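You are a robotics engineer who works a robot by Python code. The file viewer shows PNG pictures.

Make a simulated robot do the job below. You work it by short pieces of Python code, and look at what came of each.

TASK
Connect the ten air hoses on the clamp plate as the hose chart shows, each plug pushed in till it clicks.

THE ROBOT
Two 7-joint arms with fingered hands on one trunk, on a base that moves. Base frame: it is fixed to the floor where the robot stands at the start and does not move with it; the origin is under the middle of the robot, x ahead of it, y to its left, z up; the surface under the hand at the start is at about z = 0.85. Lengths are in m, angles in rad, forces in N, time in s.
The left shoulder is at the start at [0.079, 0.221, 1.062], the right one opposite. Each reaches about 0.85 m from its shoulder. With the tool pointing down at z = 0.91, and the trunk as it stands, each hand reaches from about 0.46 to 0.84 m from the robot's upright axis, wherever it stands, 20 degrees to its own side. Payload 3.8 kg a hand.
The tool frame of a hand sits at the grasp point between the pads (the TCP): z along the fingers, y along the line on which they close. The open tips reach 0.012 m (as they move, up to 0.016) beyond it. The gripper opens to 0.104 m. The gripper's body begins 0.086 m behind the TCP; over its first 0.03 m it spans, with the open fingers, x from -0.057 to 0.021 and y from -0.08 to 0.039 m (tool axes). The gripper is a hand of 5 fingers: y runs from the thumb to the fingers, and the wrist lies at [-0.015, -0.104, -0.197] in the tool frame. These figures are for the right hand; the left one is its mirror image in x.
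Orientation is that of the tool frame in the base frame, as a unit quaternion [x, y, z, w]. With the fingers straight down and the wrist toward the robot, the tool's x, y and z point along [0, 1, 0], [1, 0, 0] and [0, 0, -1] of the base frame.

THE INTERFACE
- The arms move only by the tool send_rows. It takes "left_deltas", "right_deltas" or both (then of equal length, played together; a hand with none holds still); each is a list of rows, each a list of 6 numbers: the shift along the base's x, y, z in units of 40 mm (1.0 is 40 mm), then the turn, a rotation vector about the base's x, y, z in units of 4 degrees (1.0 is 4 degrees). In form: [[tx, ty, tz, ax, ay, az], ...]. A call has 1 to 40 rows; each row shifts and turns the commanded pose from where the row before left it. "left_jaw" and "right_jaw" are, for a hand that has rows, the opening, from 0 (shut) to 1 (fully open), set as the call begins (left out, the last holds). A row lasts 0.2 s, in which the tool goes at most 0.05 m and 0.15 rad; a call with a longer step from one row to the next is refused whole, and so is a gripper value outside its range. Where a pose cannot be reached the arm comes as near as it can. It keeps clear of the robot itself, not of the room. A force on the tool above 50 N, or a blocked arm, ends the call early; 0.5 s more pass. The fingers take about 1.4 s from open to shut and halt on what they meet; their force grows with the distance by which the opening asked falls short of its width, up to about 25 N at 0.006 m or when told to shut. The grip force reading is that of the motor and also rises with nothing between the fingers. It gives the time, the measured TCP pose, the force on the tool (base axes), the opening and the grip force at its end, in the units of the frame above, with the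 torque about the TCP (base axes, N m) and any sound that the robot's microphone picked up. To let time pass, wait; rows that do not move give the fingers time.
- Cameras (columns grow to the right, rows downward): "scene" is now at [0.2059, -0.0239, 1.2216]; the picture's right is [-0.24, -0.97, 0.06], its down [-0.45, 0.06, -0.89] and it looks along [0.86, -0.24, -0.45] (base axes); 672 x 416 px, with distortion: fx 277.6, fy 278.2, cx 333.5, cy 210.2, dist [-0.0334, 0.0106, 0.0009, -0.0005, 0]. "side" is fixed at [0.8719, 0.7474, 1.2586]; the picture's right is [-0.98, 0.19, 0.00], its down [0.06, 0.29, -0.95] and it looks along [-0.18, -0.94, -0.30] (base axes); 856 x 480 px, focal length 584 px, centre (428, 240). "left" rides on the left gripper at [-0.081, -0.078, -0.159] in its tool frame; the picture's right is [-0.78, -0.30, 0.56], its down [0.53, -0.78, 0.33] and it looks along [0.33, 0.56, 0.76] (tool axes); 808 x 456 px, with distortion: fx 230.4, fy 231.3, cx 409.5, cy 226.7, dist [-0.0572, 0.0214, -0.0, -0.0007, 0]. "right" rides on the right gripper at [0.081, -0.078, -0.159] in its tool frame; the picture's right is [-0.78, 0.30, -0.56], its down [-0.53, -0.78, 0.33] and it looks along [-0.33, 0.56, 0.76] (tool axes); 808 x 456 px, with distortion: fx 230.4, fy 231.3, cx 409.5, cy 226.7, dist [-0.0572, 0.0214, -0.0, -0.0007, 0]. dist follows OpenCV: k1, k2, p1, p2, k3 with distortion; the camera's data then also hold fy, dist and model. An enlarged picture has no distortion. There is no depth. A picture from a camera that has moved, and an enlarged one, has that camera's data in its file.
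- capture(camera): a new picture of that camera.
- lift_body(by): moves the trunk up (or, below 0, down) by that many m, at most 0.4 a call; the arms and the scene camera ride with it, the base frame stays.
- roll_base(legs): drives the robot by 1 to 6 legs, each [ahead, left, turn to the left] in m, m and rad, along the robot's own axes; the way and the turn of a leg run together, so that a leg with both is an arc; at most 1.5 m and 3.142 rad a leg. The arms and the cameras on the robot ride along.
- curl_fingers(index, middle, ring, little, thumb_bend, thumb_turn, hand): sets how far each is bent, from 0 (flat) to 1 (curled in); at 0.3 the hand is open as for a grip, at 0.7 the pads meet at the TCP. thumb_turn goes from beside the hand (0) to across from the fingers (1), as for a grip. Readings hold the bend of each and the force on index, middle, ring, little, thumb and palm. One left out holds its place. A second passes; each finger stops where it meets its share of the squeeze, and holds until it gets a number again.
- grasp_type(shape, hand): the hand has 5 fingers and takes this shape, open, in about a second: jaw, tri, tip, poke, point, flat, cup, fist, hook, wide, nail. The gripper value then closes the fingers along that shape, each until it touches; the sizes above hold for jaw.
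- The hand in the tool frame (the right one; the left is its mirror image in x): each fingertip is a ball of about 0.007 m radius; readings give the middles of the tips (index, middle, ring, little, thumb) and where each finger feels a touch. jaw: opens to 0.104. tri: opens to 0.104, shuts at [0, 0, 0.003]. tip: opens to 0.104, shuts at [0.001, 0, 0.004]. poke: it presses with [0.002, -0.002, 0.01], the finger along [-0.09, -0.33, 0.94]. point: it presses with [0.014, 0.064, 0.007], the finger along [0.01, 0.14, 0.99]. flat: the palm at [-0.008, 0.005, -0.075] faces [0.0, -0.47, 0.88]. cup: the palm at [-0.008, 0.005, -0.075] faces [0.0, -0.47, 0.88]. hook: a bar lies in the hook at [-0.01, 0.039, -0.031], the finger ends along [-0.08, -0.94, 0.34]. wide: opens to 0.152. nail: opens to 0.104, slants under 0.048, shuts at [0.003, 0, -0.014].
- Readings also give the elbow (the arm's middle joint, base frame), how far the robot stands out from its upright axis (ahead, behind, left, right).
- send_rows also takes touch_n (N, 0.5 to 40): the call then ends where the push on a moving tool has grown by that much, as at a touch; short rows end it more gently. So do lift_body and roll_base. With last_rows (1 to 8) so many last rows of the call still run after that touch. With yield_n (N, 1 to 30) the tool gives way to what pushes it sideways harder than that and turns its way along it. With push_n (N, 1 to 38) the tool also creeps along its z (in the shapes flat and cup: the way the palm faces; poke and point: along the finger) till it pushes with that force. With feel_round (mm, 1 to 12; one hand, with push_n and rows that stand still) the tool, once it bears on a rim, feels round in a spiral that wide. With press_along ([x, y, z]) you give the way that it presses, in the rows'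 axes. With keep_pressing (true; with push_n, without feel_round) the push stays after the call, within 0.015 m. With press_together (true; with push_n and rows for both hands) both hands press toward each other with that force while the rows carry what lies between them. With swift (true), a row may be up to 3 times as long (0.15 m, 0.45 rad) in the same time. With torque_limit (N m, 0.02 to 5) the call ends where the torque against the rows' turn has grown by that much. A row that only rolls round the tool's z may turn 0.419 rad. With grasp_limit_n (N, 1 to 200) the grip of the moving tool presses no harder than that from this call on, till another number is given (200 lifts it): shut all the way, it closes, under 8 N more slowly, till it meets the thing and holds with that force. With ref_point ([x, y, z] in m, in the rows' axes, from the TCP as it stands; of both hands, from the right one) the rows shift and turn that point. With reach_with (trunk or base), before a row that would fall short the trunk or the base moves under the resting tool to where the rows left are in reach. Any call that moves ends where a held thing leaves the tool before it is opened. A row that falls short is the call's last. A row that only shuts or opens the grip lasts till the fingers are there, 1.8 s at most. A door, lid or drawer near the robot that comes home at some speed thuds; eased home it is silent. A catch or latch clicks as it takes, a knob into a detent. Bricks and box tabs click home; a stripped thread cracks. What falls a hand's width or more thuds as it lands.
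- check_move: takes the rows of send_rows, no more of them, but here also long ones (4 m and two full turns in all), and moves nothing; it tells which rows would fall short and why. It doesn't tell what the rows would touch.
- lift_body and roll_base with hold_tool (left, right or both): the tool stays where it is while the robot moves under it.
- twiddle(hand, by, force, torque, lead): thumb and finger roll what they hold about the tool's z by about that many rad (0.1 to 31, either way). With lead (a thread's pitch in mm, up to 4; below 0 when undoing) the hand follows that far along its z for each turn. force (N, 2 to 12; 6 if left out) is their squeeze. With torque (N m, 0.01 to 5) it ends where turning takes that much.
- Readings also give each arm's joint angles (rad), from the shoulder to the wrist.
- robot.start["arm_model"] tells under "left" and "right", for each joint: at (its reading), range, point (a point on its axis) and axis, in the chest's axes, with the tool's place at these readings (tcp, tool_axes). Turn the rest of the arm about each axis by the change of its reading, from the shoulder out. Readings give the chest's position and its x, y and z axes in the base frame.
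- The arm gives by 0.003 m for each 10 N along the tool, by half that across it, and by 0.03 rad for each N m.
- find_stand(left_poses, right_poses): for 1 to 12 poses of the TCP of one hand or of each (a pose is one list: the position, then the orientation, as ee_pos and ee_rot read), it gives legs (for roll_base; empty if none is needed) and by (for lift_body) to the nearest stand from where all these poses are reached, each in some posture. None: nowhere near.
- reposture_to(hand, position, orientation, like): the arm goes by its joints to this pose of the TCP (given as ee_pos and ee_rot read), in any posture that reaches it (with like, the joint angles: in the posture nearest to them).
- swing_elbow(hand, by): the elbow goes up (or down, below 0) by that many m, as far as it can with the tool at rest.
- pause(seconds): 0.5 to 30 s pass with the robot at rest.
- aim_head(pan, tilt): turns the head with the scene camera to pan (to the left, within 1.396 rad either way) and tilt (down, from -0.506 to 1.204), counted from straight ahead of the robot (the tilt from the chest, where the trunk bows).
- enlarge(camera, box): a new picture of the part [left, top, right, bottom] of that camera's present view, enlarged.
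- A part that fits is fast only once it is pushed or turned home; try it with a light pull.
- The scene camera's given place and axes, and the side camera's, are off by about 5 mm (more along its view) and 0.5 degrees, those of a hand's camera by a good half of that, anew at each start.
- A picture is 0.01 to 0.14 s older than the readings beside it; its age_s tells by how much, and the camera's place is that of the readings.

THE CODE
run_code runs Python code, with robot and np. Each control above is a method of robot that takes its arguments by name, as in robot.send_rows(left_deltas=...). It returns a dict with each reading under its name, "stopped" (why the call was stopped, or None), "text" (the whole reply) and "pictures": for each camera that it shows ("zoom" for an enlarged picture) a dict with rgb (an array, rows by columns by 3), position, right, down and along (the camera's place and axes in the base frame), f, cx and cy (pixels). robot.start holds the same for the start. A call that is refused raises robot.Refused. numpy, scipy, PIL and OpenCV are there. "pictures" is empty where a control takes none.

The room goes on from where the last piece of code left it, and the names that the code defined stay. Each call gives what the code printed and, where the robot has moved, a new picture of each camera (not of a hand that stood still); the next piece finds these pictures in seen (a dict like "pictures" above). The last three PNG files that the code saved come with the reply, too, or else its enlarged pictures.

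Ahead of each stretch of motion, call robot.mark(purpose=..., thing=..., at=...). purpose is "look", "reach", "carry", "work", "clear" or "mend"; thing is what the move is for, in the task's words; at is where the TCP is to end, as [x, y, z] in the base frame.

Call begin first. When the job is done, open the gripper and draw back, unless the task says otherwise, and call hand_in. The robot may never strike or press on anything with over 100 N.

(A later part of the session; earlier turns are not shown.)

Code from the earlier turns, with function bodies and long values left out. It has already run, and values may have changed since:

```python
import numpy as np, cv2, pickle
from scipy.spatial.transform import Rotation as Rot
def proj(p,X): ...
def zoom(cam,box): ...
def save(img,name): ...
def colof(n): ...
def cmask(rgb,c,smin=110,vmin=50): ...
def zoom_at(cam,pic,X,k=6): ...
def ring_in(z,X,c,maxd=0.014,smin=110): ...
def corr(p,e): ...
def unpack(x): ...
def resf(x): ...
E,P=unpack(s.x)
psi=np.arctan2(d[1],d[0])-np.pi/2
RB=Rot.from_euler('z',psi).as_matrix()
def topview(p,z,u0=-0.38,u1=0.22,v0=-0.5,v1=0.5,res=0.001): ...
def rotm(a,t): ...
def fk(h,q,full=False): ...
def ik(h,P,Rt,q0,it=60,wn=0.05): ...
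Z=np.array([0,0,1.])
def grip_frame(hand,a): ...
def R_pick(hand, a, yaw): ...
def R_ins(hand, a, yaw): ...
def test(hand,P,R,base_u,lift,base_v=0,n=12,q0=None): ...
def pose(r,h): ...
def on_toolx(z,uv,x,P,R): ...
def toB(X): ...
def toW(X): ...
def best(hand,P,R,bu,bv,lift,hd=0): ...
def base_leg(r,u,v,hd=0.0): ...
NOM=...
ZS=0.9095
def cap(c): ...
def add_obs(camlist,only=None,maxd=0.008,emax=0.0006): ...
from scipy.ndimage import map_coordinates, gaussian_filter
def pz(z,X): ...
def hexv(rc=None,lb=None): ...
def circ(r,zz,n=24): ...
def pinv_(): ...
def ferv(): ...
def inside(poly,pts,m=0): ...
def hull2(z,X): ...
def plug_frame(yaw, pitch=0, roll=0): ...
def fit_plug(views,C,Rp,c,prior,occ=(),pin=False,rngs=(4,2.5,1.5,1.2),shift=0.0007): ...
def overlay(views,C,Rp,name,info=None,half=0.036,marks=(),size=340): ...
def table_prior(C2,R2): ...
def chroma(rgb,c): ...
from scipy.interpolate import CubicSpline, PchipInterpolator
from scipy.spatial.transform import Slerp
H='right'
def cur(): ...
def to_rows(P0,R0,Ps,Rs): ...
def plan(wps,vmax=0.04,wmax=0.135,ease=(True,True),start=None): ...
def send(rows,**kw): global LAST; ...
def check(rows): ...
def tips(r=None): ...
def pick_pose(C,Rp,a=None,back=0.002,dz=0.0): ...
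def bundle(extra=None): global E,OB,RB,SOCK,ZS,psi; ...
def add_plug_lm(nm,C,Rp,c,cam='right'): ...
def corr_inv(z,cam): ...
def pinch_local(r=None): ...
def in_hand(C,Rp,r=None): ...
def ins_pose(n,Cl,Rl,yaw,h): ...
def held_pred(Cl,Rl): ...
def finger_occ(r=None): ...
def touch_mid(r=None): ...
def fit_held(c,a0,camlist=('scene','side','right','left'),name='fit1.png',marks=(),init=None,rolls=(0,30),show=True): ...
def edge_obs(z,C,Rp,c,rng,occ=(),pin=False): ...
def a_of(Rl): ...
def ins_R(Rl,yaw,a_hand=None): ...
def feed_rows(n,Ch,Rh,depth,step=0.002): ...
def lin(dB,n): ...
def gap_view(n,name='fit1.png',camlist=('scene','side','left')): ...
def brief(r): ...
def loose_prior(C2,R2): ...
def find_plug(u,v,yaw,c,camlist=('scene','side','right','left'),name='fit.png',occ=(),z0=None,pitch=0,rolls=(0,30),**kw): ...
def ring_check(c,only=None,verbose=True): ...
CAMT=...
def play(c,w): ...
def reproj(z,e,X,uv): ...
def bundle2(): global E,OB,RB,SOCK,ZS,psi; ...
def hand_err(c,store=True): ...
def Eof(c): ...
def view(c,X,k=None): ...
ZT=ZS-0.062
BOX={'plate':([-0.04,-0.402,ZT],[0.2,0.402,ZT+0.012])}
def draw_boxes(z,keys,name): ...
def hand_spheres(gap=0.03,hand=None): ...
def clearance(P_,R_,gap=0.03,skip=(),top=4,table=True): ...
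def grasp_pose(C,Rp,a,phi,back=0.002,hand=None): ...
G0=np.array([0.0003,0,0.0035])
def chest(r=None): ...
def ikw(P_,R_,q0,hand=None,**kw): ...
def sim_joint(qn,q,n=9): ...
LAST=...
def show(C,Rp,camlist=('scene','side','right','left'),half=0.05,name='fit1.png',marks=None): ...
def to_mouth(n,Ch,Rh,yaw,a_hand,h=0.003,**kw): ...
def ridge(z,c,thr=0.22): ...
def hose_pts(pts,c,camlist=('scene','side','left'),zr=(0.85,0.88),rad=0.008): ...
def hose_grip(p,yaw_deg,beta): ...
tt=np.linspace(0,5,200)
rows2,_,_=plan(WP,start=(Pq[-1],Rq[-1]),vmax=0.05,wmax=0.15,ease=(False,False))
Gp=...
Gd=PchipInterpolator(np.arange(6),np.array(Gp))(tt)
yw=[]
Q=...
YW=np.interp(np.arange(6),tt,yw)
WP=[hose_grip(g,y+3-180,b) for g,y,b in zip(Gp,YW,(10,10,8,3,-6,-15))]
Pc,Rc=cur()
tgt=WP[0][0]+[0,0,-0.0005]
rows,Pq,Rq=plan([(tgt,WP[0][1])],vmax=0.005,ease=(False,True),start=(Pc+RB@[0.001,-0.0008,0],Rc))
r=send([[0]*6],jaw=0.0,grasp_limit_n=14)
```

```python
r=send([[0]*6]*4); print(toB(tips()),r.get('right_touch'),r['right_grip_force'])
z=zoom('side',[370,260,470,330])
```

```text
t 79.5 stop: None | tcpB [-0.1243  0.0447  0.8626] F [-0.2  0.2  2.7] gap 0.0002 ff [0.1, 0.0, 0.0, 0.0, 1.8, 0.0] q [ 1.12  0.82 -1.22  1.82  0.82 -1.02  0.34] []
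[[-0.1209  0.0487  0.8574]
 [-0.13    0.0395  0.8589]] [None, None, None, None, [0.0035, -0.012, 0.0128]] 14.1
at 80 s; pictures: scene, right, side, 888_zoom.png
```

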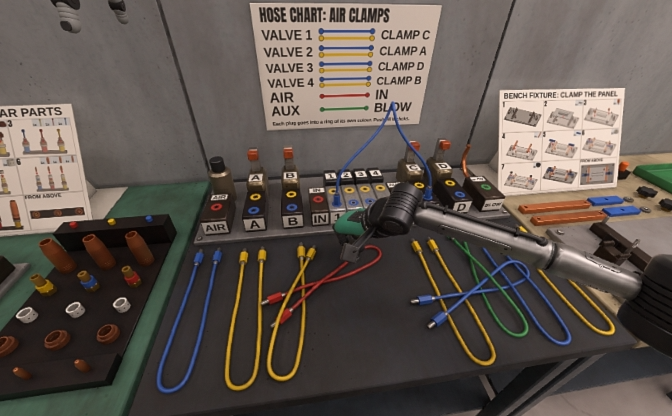

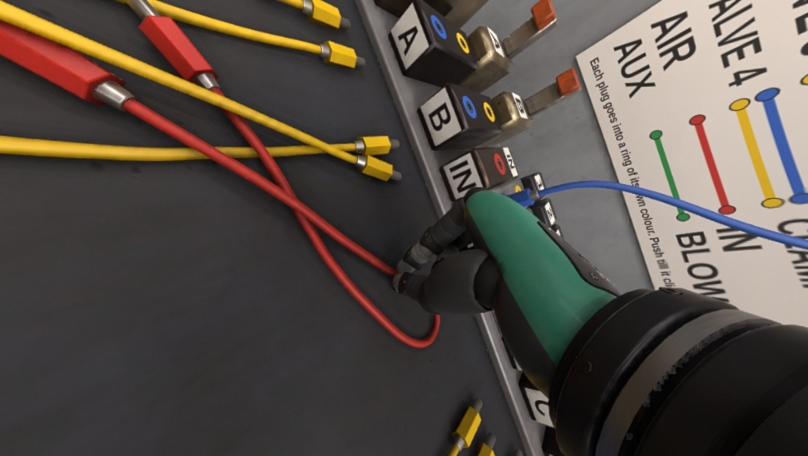

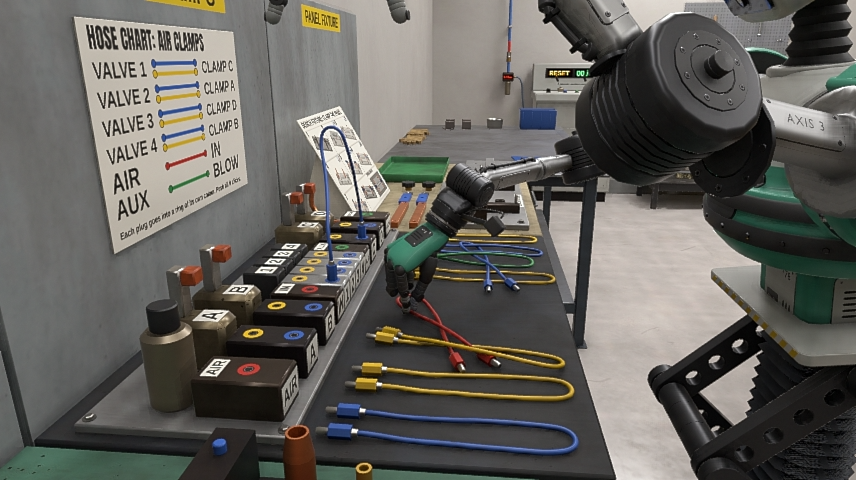

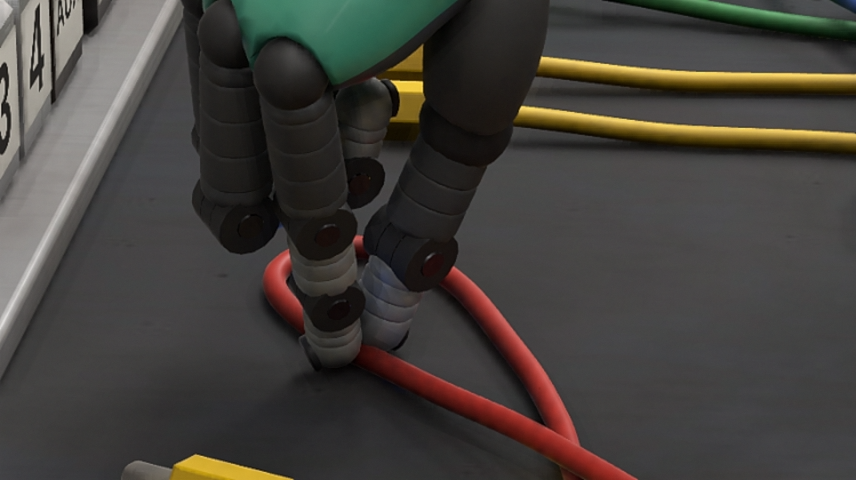

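```python
robot.mark(purpose='carry',thing='red hose out of the yellow loop',at=WP[-1][0].tolist())
rows,Pq,Rq=plan(WP[1:],vmax=0.025,wmax=0.12)
print(len(rows)); r=send(rows[:3]); print(r['right_grip_force'])
z=zoom('side',[370,245,470,315]); z=zoom('right',[340,225,480,305])
```

```text
25
t 80.6 stop: None | tcpB [-0.1124 -0.0029  0.8901] F [-0.1 -0.2 -0.5] gap 0.0002 ff [0.0, 0.1, 0.1, 0.1, 0.0, 0.1] q [ 1.14  0.92 -1.16  1.82  0.9  -1.04  0.33] []
6.9
at 81 s; pictures: scene, right, side, 891_zoom.png, 892_zoom.png
```

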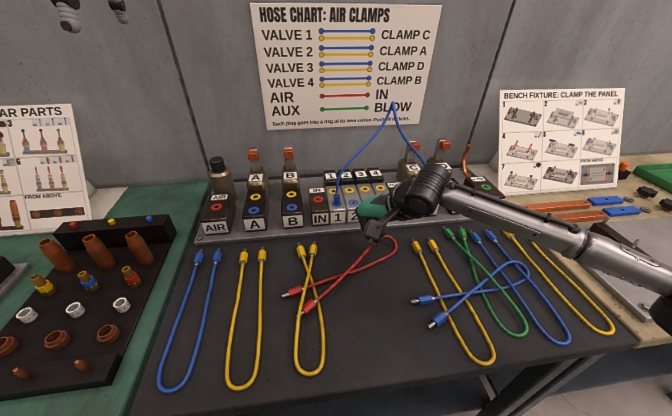

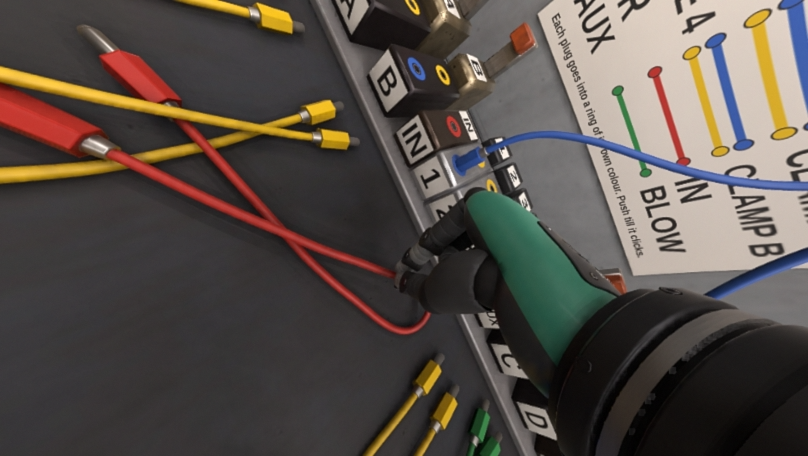

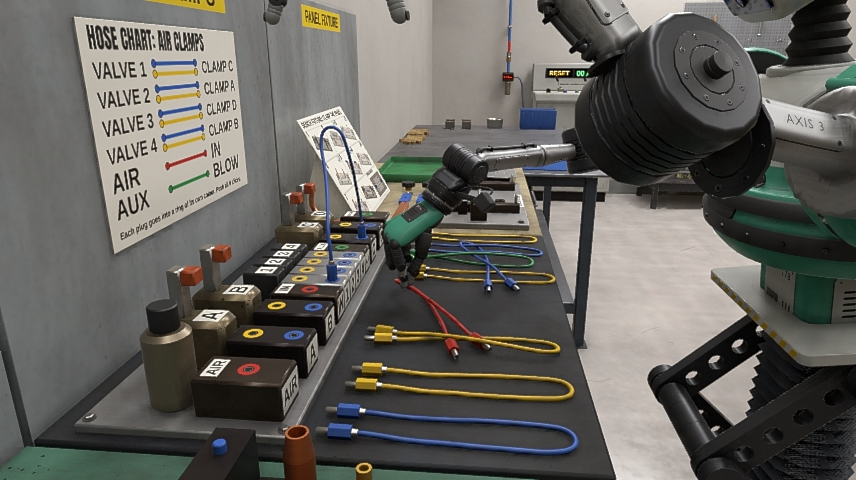

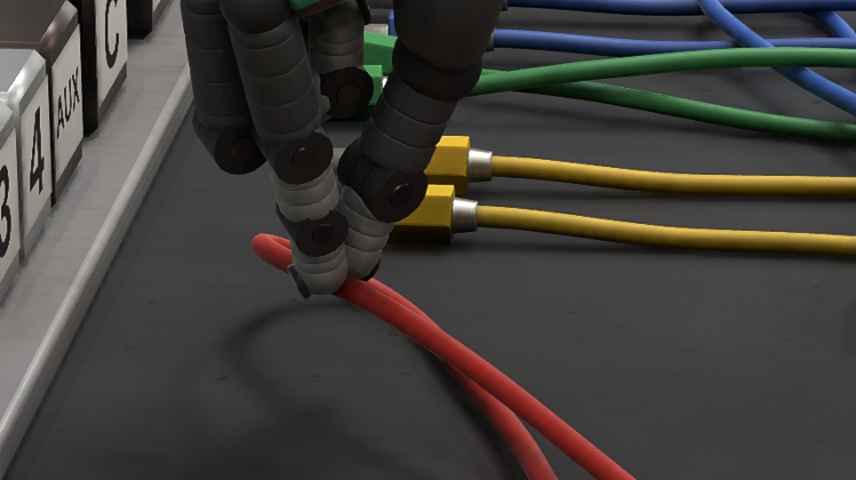

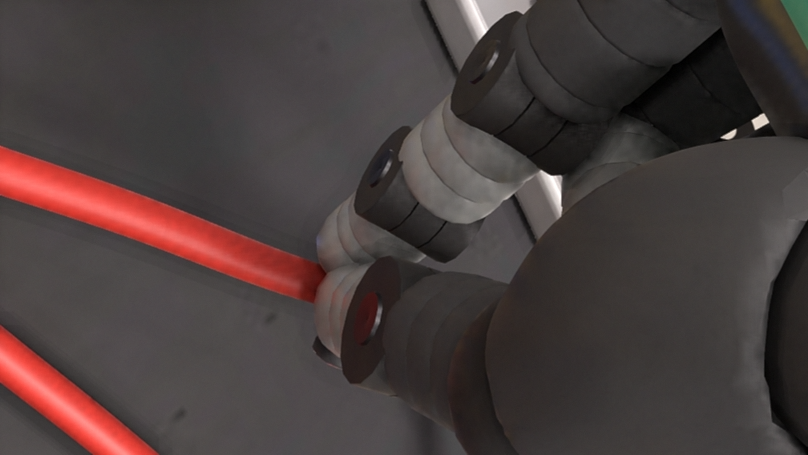

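```python
W2=[hose_grip((-0.108,-0.06,0.93),113+3-180,12),hose_grip((-0.112,-0.135,0.945),104+3-180,12)]
rows,Pq,Rq=plan(W2,vmax=0.022,wmax=0.12); r=send(rows); print(r['right_grip_force'])
z=zoom('side',[360,220,580,380])
```

```text
t 84.3 stop: None | tcpB [-0.1111 -0.1346  0.9488] F [ 0.2  0.2 -0.1] gap 0.0002 ff [0.0, 0.0, 0.1, 0.1, 0.0, 0.0] q [ 1.2   1.18 -1.09  1.86  0.99 -1.11  0.36] []
13.5
at 84 s; pictures: scene, right, side, 895_zoom.png
```

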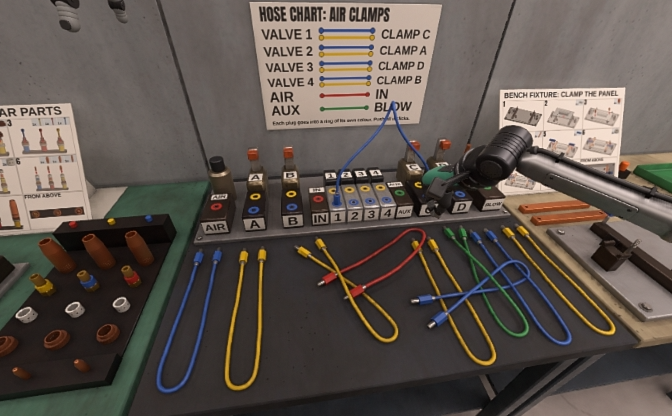

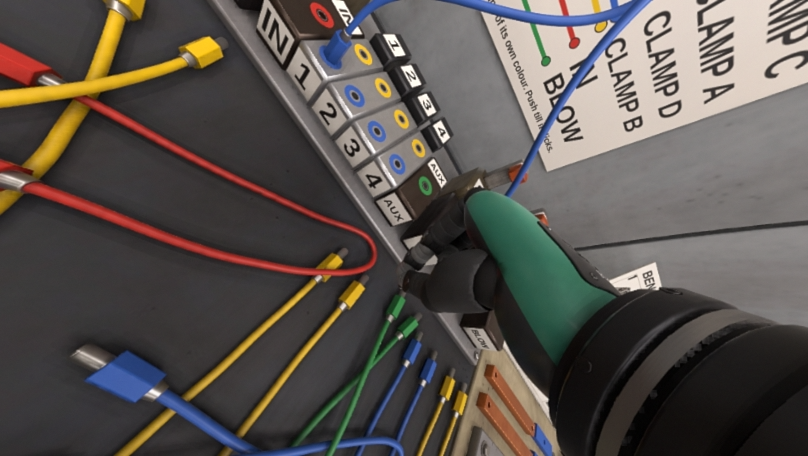

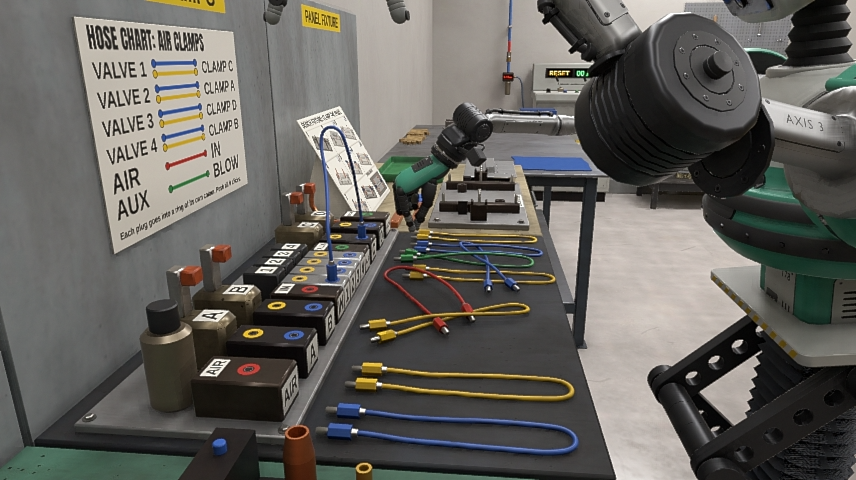

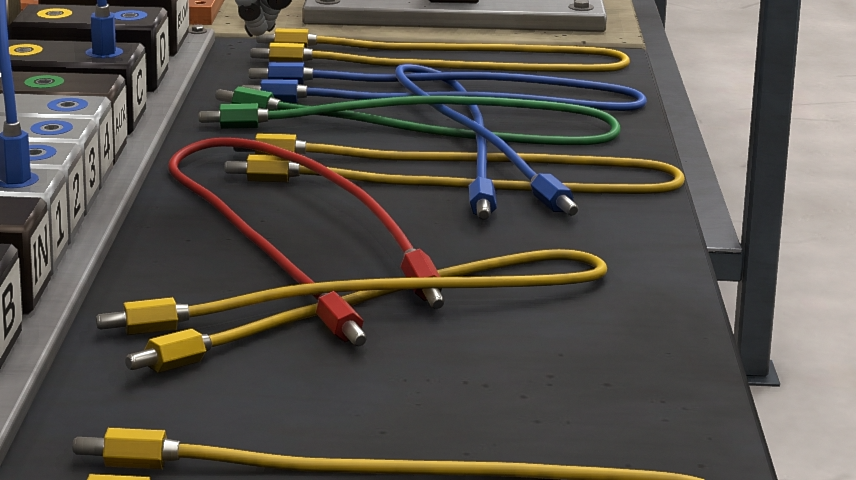

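```python
def top_hi(u0,u1,v0,v1,z=0.857,name='t2.png',res=0.0005,grid=0.05):
    X=toW([[u0,v0,z],[u0,v1,z],[u1,v0,z],[u1,v1,z]]); uv=proj(corr(cap('scene'),E['scene']),X)
    l,t=np.maximum(uv.min(0)-2,0); r_,b=np.minimum(uv.max(0)+2,[671,415])
    zz=corr(zoom('scene',[l,t,r_,b]),E['scene']); im=topview(zz,z,u0,u1,v0,v1,res)
    im=np.ascontiguousarray((255*(im/255.)**0.8).astype(np.uint8))
    for u in np.arange(np.ceil(u0/grid),u1/grid)*grid:
        y=int((u1-u)/res); cv2.line(im,(0,y),(12,y),(255,255,255),1); cv2.putText(im,'%.2f'%u,(14,y+4),0,0.4,(255,255,255),1)
        for v in np.arange(np.ceil(v0/grid),v1/grid)*grid: cv2.circle(im,(int((v1-v)/res),y),1,(255,255,255),-1)
    for v in np.arange(np.ceil(v0/grid),v1/grid)*grid:
        x=int((v1-v)/res); cv2.putText(im,'%.2f'%v,(x-14,12),0,0.4,(255,255,255),1)
    save(im,name)
top_hi(-0.39,-0.02,-0.2,0.26)
z=zoom('side',[355,290,535,350])
```

```text
at 84 s; pictures: t2.png
```

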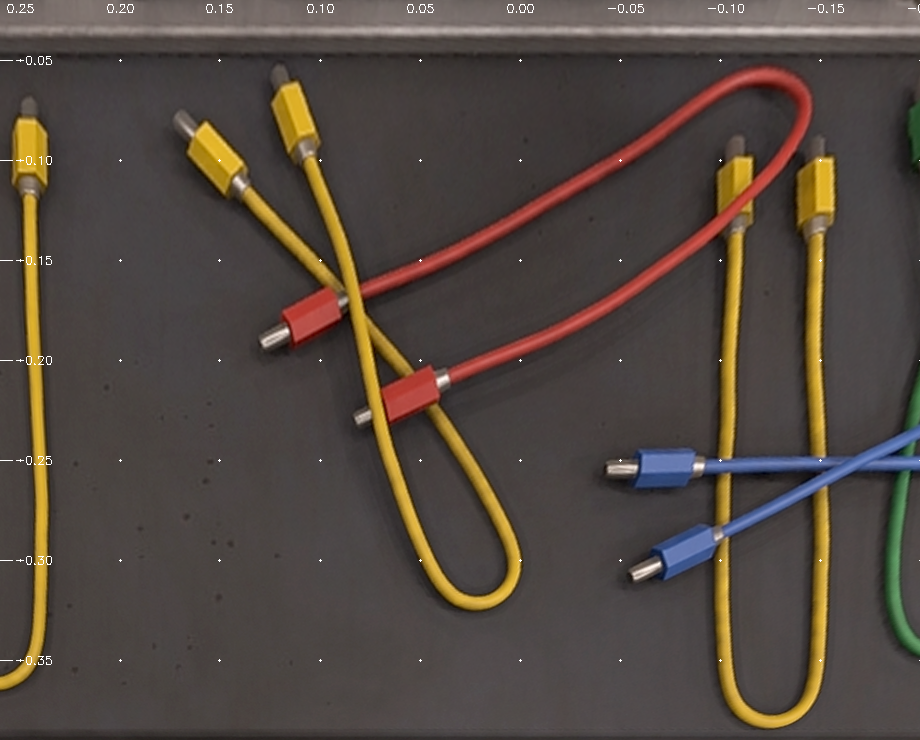

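```python
def trace(c,p0,d0,n=60,step=0.008,camlist=('scene','side'),box=None,k=2.6):
    X0=toW(box); vs=[view(k_,X0,k=k) for k_ in camlist]; rd=[ridge(z,c) for z in vs]
    p=np.array(p0,float); d=np.array(d0,float); out=[p]
    rng=np.random.default_rng(0)
    for i in range(n):
        D=d+rng.normal(size=(1500,3))*0.25; D/=np.linalg.norm(D,axis=1)[:,None]; X=toW(p+step*D); s=0
        for z,r_ in zip(vs,rd):
            uv=pz(z,X); s=s+map_coordinates(r_,[uv[:,1],uv[:,0]],order=1,cval=-20)/z['f']*np.linalg.norm(X-z['position'],axis=1)
        j=np.argmax(s+0.004*(D@d)); 
        if s[j]<0.001: break
        p=p+step*D[j]; d=D[j]; out.append(p)
    return np.array(out)
arch=trace('b',[0,0.063,ZS+0.036],[0,0,1.],box=[0,-0.05,1.03]); print(len(arch)); print((arch[::3]-[0,0.063,ZS]).round(3))
```

```text
61
[[ 0.     0.     0.036]
 [ 0.002 -0.002  0.06 ]
 [ 0.005 -0.009  0.082]
 [ 0.009 -0.022  0.102]
 [ 0.013 -0.038  0.119]
 [ 0.017 -0.056  0.135]
 [ 0.022 -0.074  0.15 ]
 [ 0.029 -0.09   0.166]
 [ 0.035 -0.105  0.184]
 [ 0.04  -0.116  0.205]
 [ 0.035 -0.122  0.226]
 [ 0.014 -0.114  0.232]
 [-0.002 -0.101  0.222]
 [-0.011 -0.09   0.203]
 [-0.02  -0.075  0.186]
 [-0.027 -0.058  0.172]
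 [-0.035 -0.04   0.157]
 [-0.042 -0.022  0.143]
 [-0.048 -0.006  0.126]
 [-0.052  0.005  0.106]
 [-0.053  0.009  0.083]]
at 84 s; pictures: 901_zoom.png, 903_zoom.png
```

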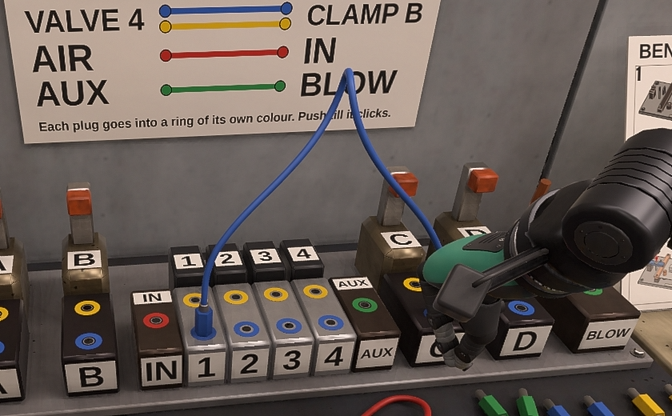

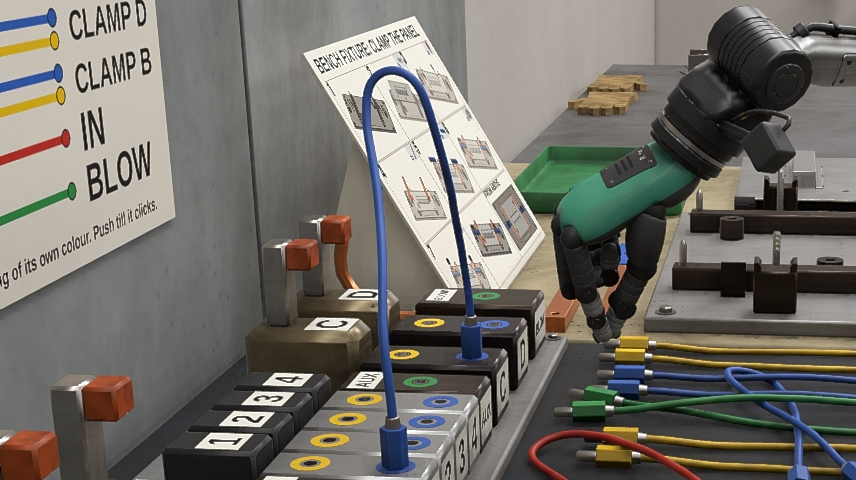

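```python
PAIRS={'red':('AIR','IN'),'y1':('1y','Cy'),'y2':('Ay','2y'),'y3':('3y','Dy'),'y4':('By','4y'),'grn':('AUX','BLOW'),'b1':('1b','Cb'),'b2':('Ab','2b'),'b3':('3b','Db'),'b4':('Bb','4b')}
lh=np.arange(0.036,0.235,0.006); lo_=np.interp(lh,[0.036,0.06,0.082,0.102,0.119,0.135,0.15,0.166,0.184,0.205,0.232],[0,.002,.009,.022,.038,.056,.074,.09,.105,.116,.118])
def arch_pts(p):
    a,b=PAIRS[p]; return np.r_[np.c_[np.full(len(lh),NOM[a][0]),NOM[a][1]-lo_,ZS+lh],np.c_[np.full(len(lh),NOM[b][0]),NOM[b][1]+lo_,ZS+lh]]
def hand_at(hand,n,yaw,a=43,hp=0.015,gap=0.022):
    s=1 if hand=='right' else -1
    R_=R_ins(hand,np.radians(a),np.radians(s*yaw)); S,N=hand_spheres(gap,hand)
    return np.array([*NOM[n],ZS+hp])+(S[:,:3]-[0,0,0.0035])@R_.T,S[:,3],N
def box_d(X,r_,lo,hi):
    q=np.maximum(np.array(lo)-X,X-np.array(hi)); return np.linalg.norm(np.maximum(q,0),axis=1)+np.minimum(q.max(1),0)-r_
YAWS=np.arange(-120,50,10); TAB={}
for p,(a,b) in PAIRS.items():
    for n in (a,b):
      for hand in ('left','right'):
        for y in YAWS:
            X,r_,N=hand_at(hand,n,y); d={'box':(min(box_d(X,r_,*v).min() for v in BOX.values()),0)}
            for p2,(a2,b2) in PAIRS.items():
                if p2==p: continue
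                hard=min((np.hypot(np.maximum(np.linalg.norm(X[:,:2]-NOM[m],axis=1)-0.0086,0),np.maximum(X[:,2]-ZS-0.03,0))-r_).min() for m in (a2,b2))
                A=arch_pts(p2); D=np.linalg.norm(A[:,None]-X[None],axis=2)-r_-0.003; pen=np.maximum(-D.min(1),0)/(A[:,2]-ZS-0.028)
                d[p2]=(hard,pen.max())
            TAB[(n,hand,y)]=d
def cost(n,hand,done,verbose=False):
    out=[]
    for y in YAWS:
        d=TAB[(n,hand,y)]; hard=min([d['box'][0]]+[d[p][0] for p in done]); soft=sum(d[p][1] for p in done)
        out.append((max(0,0.004-hard)*300+soft*2+(abs(y)/100)**2*0.5,int(y),round(hard,4),round(soft,2)))
    return sorted(out)[:3] if verbose else min(out)
import functools
@functools.lru_cache(None)
def solve(done):
    rem=[p for p in PAIRS if p not in done]
    if not rem: return 0,()
    b=None
    for p in rem:
        cl,cr=cost(PAIRS[p][0],'left',done),cost(PAIRS[p][1],'right',done)
        fence=sum(0.25 for q in done if NOM[PAIRS[q][0]][0]<NOM[PAIRS[p][0]][0]-0.04 and abs(NOM[PAIRS[q][0]][1]-NOM[PAIRS[p][0]][1])<0.24)
        c,rest=solve(done|frozenset([p])); c+=cl[0]+cr[0]+fence
        if b is None or c<b[0]: b=(c,((p,cl[1:],cr[1:]),)+rest)
    return b
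for first in ('red','y1','y2','y3','y4'):
    d0=frozenset(['b1']); cl,cr=cost(PAIRS[first][0],'left',d0),cost(PAIRS[first][1],'right',d0); c,seq=solve(d0|frozenset([first]))
    print(first,round(c+cl[0]+cr[0],2),[tuple(map(float,x[1:])) for x in (cl,cr)])
    for s_ in seq: print('    ',s_[0],[tuple(map(float,x)) for x in s_[1:]])
```

```text
red 3.81 [(0.0, 0.0073, 0.0), (-110.0, 0.0049, 0.0)]
     y1 [(-10.0, 0.0039, 0.22), (-20.0, 0.0041, 0.0)]
     y2 [(-60.0, 0.0073, 0.0), (-10.0, 0.0067, 0.0)]
     y3 [(-100.0, 0.0056, 0.0), (-30.0, 0.006, 0.0)]
     y4 [(-40.0, 0.0073, 0.0), (-40.0, 0.0073, 0.0)]
     grn [(-40.0, 0.0059, 0.0), (0.0, 0.0073, 0.0)]
     b2 [(-20.0, 0.0073, 0.0), (0.0, 0.0073, 0.0)]
     b3 [(-100.0, 0.0056, 0.0), (-20.0, 0.0073, 0.0)]
     b4 [(-40.0, 0.0073, 0.0), (-50.0, 0.005, 0.0)]
y1 2.92 [(0.0, 0.006, 0.0), (-20.0, 0.0041, 0.0)]
     y2 [(-20.0, 0.0041, 0.0), (-10.0, 0.0067, 0.0)]
     y3 [(-100.0, 0.0056, 0.0), (-30.0, 0.006, 0.0)]
     y4 [(-40.0, 0.0073, 0.0), (-40.0, 0.0073, 0.0)]
     grn [(-40.0, 0.0059, 0.0), (0.0, 0.0073, 0.0)]
     b2 [(0.0, 0.0073, 0.0), (0.0, 0.0073, 0.0)]
     red [(0.0, 0.0073, 0.0), (-110.0, 0.0049, 0.0)]
     b3 [(-100.0, 0.0056, 0.0), (-20.0, 0.0073, 0.0)]
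     b4 [(-40.0, 0.0073, 0.0), (-50.0, 0.005, 0.0)]
y2 2.92 [(-20.0, 0.0041, 0.0), (-10.0, 0.0067, 0.0)]
     y1 [(0.0, 0.006, 0.0), (-20.0, 0.0041, 0.0)]
     y3 [(-100.0, 0.0056, 0.0), (-30.0, 0.006, 0.0)]
     y4 [(-40.0, 0.0073, 0.0), (-40.0, 0.0073, 0.0)]
     grn [(-40.0, 0.0059, 0.0), (0.0, 0.0073, 0.0)]
     b2 [(0.0, 0.0073, 0.0), (0.0, 0.0073, 0.0)]
     red [(0.0, 0.0073, 0.0), (-110.0, 0.0049, 0.0)]
     b3 [(-100.0, 0.0056, 0.0), (-20.0, 0.0073, 0.0)]
     b4 [(-40.0, 0.0073, 0.0), (-50.0, 0.005, 0.0)]
y3 3.54 [(0.0, 0.0056, 0.0), (-30.0, 0.006, 0.0)]
     y4 [(-20.0, 0.0041, 0.0), (-40.0, 0.0073, 0.0)]
     y2 [(-20.0, 0.0041, 0.0), (-100.0, 0.0056, 0.21)]
     y1 [(-30.0, 0.005, 0.0), (-30.0, 0.005, 0.1)]
     grn [(-40.0, 0.0059, 0.0), (0.0, 0.0073, 0.0)]
     b2 [(0.0, 0.0073, 0.0), (0.0, 0.0073, 0.0)]
     red [(0.0, 0.0073, 0.0), (-110.0, 0.0049, 0.0)]
     b3 [(-100.0, 0.0056, 0.0), (-20.0, 0.0073, 0.0)]
     b4 [(-40.0, 0.0073, 0.0), (-50.0, 0.005, 0.0)]
y4 3.54 [(-20.0, 0.0041, 0.0), (-40.0, 0.0073, 0.0)]
     y3 [(0.0, 0.0056, 0.0), (-30.0, 0.006, 0.0)]
     y2 [(-20.0, 0.0041, 0.0), (-100.0, 0.0056, 0.21)]
     y1 [(-30.0, 0.005, 0.0), (-30.0, 0.005, 0.1)]
     grn [(-40.0, 0.0059, 0.0), (0.0, 0.0073, 0.0)]
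     b2 [(0.0, 0.0073, 0.0), (0.0, 0.0073, 0.0)]
     red [(0.0, 0.0073, 0.0), (-110.0, 0.0049, 0.0)]
     b3 [(-100.0, 0.0056, 0.0), (-20.0, 0.0073, 0.0)]
     b4 [(-40.0, 0.0073, 0.0), (-50.0, 0.005, 0.0)]
at 84 s; pictures: none, as the robot has not moved
```

```python
_cl=clearance
def setH(h):
    global H; H=h
def pad(rows,n,front=False): 
    z=[[0.]*6]*(n-len(rows)); return z+rows if front else rows+z
def stretch(rows,n):
    """resample rows to n rows along the same path"""
    if len(rows)>=n: return rows
    a=np.array(rows); P_=np.r_[np.zeros((1,3)),np.cumsum(a[:,:3]*0.04,0)]; Rs=[Rot.identity()]
    for x in a: Rs.append(Rot.from_rotvec(x[3:]*np.radians(4))*Rs[-1])
    t=np.linspace(0,len(a),n+1)[1:]; Pq=PchipInterpolator(np.arange(len(a)+1),P_)(t); Rq=Slerp(np.arange(len(a)+1),Rot.concatenate(Rs))(t).as_matrix()
    return to_rows(np.zeros(3),np.eye(3),Pq,Rq)
def brief2(r,hands=('left','right')):
    snd=[l for l in r['text'].split('\n') if l.startswith('heard')]; print('t',r['t'],'stop:',r['stopped'],snd)
    for h in hands:
        ff=r[h+'_finger forces']
        print('  ',h[0].upper(),toB(r[h+'_ee_pos']),'F',(np.array(r.get(h+'_mean force',r[h+'_wrist_force']))@RB).round(1),'gap',r[h+'_finger_gap'],'ff',ff,'q',np.round(r[h+'_joint angles'],2),'elb',toB(r[h+'_elbow']).round(2))
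def send2(L,R,**kw):
    global LAST
    n=max(len(L),len(R)); L=pad(L,n); R=pad(R,n)
    for i in range(0,n,40):
        LAST=robot.send_rows(left_deltas=L[i:i+40],right_deltas=R[i:i+40],**kw)
        if LAST['stopped']: break
    brief2(LAST); return LAST
def check2(L,R):
    n=max(len(L),len(R)); c=robot.check_move(left_deltas=pad(L,n),right_deltas=pad(R,n)); t=[l for l in c['text'].split('\n') if 'fingertips' not in l]; print(n,'rows:',t); return 'every row' in c['text']
def grasp_table(C,Rp,a=38,back=0.003,hand=None,dyaw=0):
    """level pinch on a plug lying on the table; a counts from the plug's own axis"""
    hand=hand or H; Rp2=rotm(Z,np.radians(dyaw))@Rp
    P_,R_=grasp_pose(C,Rp2,a,0,back,hand); g=P_+R_@G0
    P_[2]+=max(0,ZT+0.0092-g[2]); return P_,R_
Ct,Rt=find_plug(-0.079,0.113,16,'y',('scene','side','left'),'fit1.png',pitch=-6,z0=0.858)
Cw,Rw=find_plug(-0.097,0.152,38,'y',('scene','side','left'),'fit2.png')
PgR,RgR=grasp_table(Ct,Rt,36,hand='right'); PgL,RgL=grasp_table(Cw,Rw,38,hand='left')
setH('right'); print(clearance(PgR,RgR,0.028),toB(PgR+RgR@CAMT['right'][0]))
Pc,Rc=cur(); rowsR,Pq,Rq=plan([(toW([-0.125,0.03,0.95]),None),(PgR+[0,0,0.045]+RB@[-0.008,-0.008,0],None),(PgR+[0,0,0.015],RgR)],vmax=0.035)
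print(min(clearance(P_,R_,0.028,top=1) for P_,R_ in zip(Pq,Rq)))
setH('left'); print(clearance(PgL,RgL,0.028),toB(PgL+RgL@CAMT['left'][0]))
PsL=toW([-0.13,0.30,1.08]); RsL=Slerp([0,1],Rot.from_matrix([cur()[1],RgL]))(0.55).as_matrix()
rowsL,_,_=plan([(PsL,RsL)],vmax=0.035); n=max(len(rowsL),len(rowsR)); rowsL,rowsR=stretch(rowsL,n),stretch(rowsR,n)
check2(rowsL,rowsR); print(ikw(PgL,RgL,[1.1,0.7,-1.2,1.6,0.5,-0.7,-0.5]))
```

```text
plug [-0.0816  0.1118  0.8565] yaw 19.0 pitch -0.6 roll 3.0 [64, 82, 122] [-0.   0.1  0.1  0.  -0.1 -0.1] 0.45
plug [-0.1013  0.1509  0.8574] yaw 45.5 pitch 4.9 roll -1.7 [73, 73, 118] [ 0.  -0.  -0.   0.  -0.1  0. ] 0.43
[(0.0014, 'table', 'idxT'), (0.0097, 'table', 'th1'), (0.0316, 'plate', 'thT'), (0.0446, 'valves', 'thT')] [-0.227  -0.0205  0.8883]
[(0.0164, 'table', 'idxT')]
[(0.0009, 'table', 'idxT'), (0.008, 'table', 'th1'), (0.0426, 'plate', 'idxT'), (0.0562, 'valves', 'idxT')] [-0.286   0.0746  0.878 ]
16 rows: ['every row is in reach']
(array([ 0.792 ,  0.1324, -1.1601,  1.5637, -0.3802, -1.3236,  0.0735]), np.float64(3.8973906482939874e-16), np.float64(0.533811967723681))
at 84 s; pictures: scene, side, fit1.png, fit2.png
```

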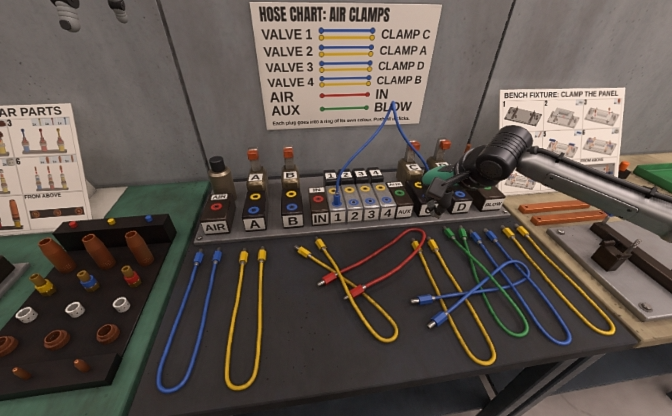

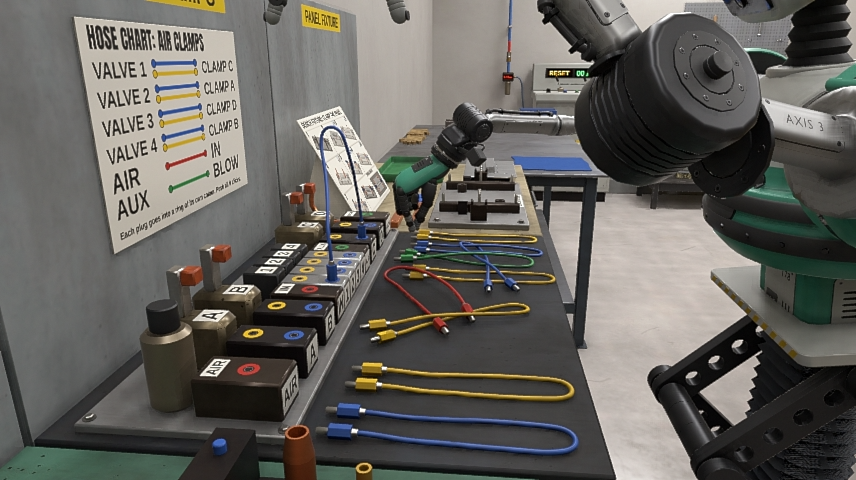

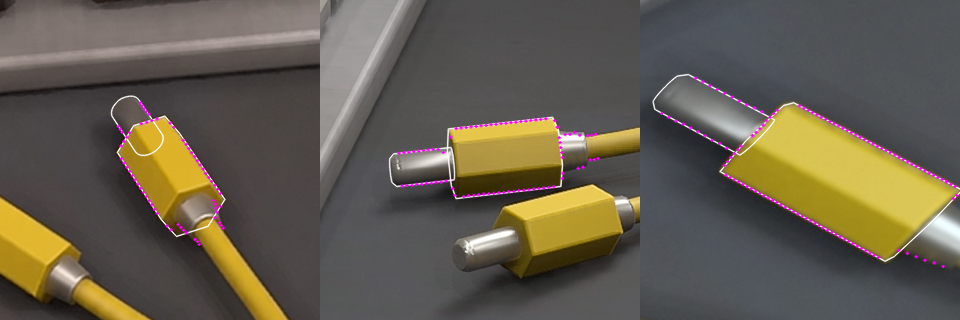

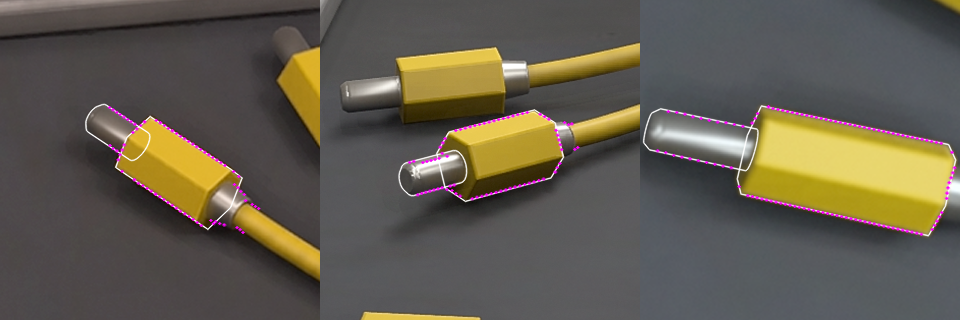

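```python
def grasp_table(C,Rp,a=39,back=0.003,hand=None,dyaw=0):
    hand=hand or H; Rp2=rotm(Z,np.radians(dyaw))@Rp; pit=np.degrees(np.arcsin(Rp[2,2]))
    P_,R_=grasp_pose(C,Rp2,max(34,a+pit),0,back,hand); g=P_+R_@G0
    P_[2]+=max(0,ZT+0.0092-g[2]); return P_,R_
PgR,RgR=grasp_table(Ct,Rt,40,hand='right'); PgL,RgL=grasp_table(Cw,Rw,39,hand='left')
setH('right'); rowsR,Pq,Rq=plan([(toW([-0.125,0.03,0.95]),None),(PgR+[0,0,0.045]+RB@[-0.008,-0.008,0],None),(PgR+[0,0,0.016],RgR)],vmax=0.035); tR=Pq[-1]
setH('left'); PsL=toW([-0.12,0.32,1.10]); rowsL,_,_=plan([(PsL,RsL)],vmax=0.035); n=max(len(rowsL),len(rowsR))
robot.mark(purpose='reach',thing='yellow hose plugs for VALVE 1 and CLAMP C',at=PgR.tolist())
r=send2(stretch(rowsL,n),stretch(rowsR,n),left_jaw=0.27,right_jaw=0.27,grasp_limit_n=40)
setH('right'); print(toB(cur()[0])-toB(tR),toB(tips())); show(Ct,Rt,camlist=('side','right','left'),half=0.04)
```

```text
t 88.2 stop: None []
   L [-0.121   0.3211  1.0981] F [ 0.  -0.5  0.1] gap 0.0287 ff [0.1, 0.1, 0.0, 0.0, 0.0, 0.0] q [ 1.46  0.72 -1.06  1.99  0.69 -1.64  0.41] elb [-0.4   0.56  1.14]
   R [-0.0852  0.1115  0.8763] F [ 0.   0.2 -0.5] gap 0.0279 ff [0.0, 0.0, 0.0, 0.0, 0.0, 0.0] q [ 1.17  0.81 -1.35  1.61  1.81 -0.48 -1.8 ] elb [-0.43 -0.25  1.07]
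[ 0.0015  0.0015 -0.0002] [[-0.0897  0.1327  0.8736]
 [-0.0758  0.0917  0.8747]]
at 88 s; pictures: scene, right, left, side, fit1.png
```

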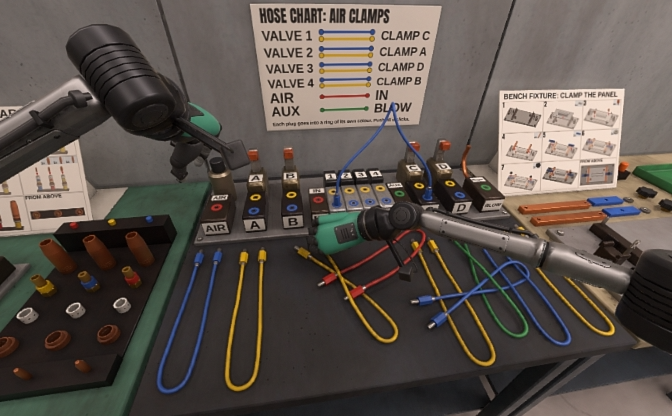

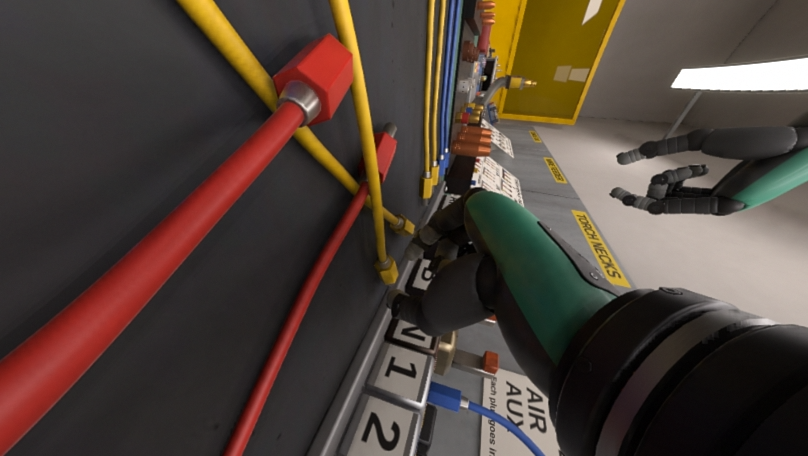

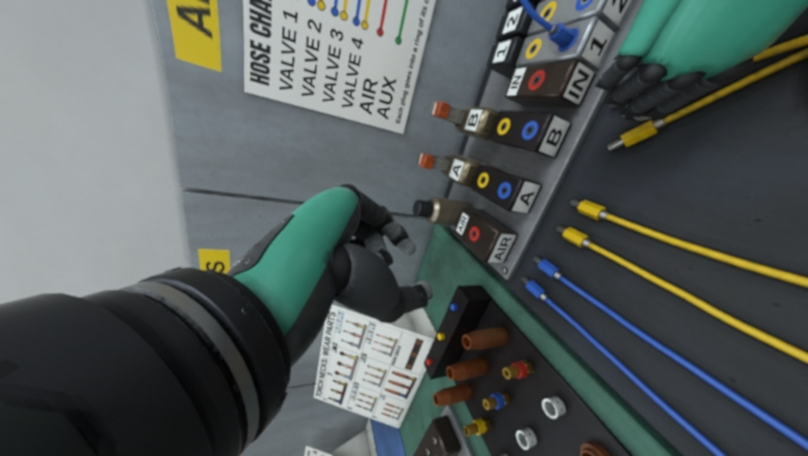

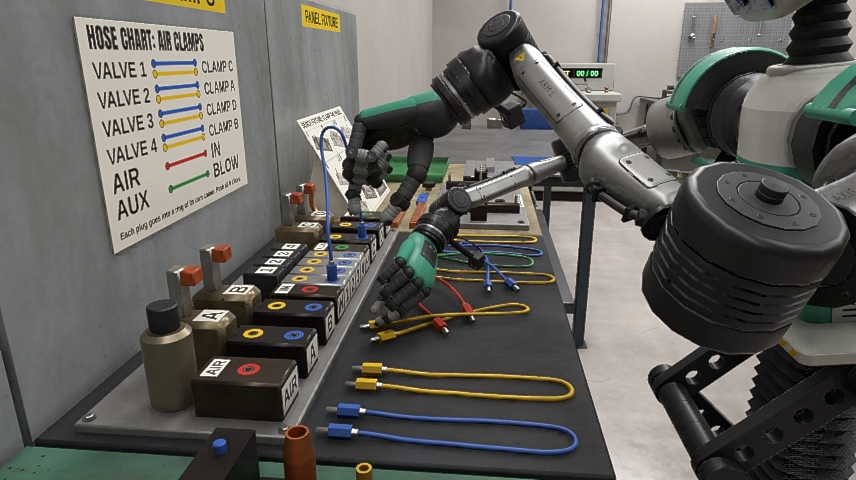

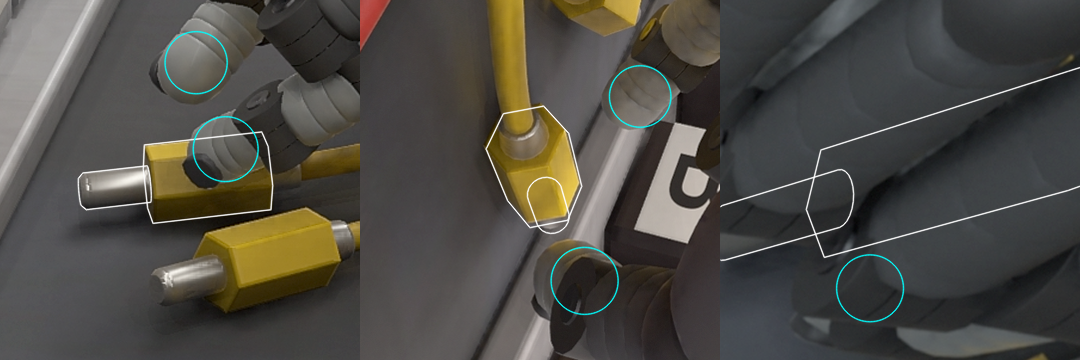

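```python
def descend(Pg,Rg,err=None,touch=2.5):
    Pc,Rc=cur(); st=(Pc-(0.4*err if err is not None else 0),Rc)
    rows,Pq,Rq=plan([(Pg-[0,0,0.0005],Rg)],vmax=0.005,ease=(False,True),start=st)
    r=send(rows,touch_n=touch); T=toB(tips()); e=toB(cur()[0])-toB(Pg); print('  off',e,'tips z',T[:,2]); return e,T
def close(lift=0.0006):
    r=send(lin([0,0,lift],1)+[[0]*6]*6,jaw=0.0,grasp_limit_n=40); print('  touch',r.get(H+'_touch'),r[H+'_grip_force']); return r
e,T=descend(PgR,RgR,cur()[0]-tR)
if T[:,2].mean()<ZT+0.012: close()
show(Ct,Rt,camlist=('side','right'),half=0.04)
```

```text
t 89.6 stop: None | tcpB [-0.0868  0.1121  0.8616] F [0.5 1.1 0.5] gap 0.0279 ff [0.9, 0.0, 0.0, 0.0, 0.1, 0.0] q [ 1.14  0.8  -1.36  1.59  1.8  -0.47 -1.82] []
  off [-0.      0.0021  0.0011] tips z [0.8587 0.8602]
t 92.2 stop: None | tcpB [-0.0863  0.1112  0.8622] F [-0.  -0.2  0.4] gap 0.012 ff [19.6, 0.0, 0.1, 0.0, 19.7, 0.0] q [ 1.14  0.8  -1.35  1.59  1.8  -0.47 -1.83] []
  touch [[0.001, 0.0083, 0.002], None, None, None, [0.0002, -0.0057, 0.0017]] 25.6
at 93 s; pictures: scene, right, side, fit1.png
```

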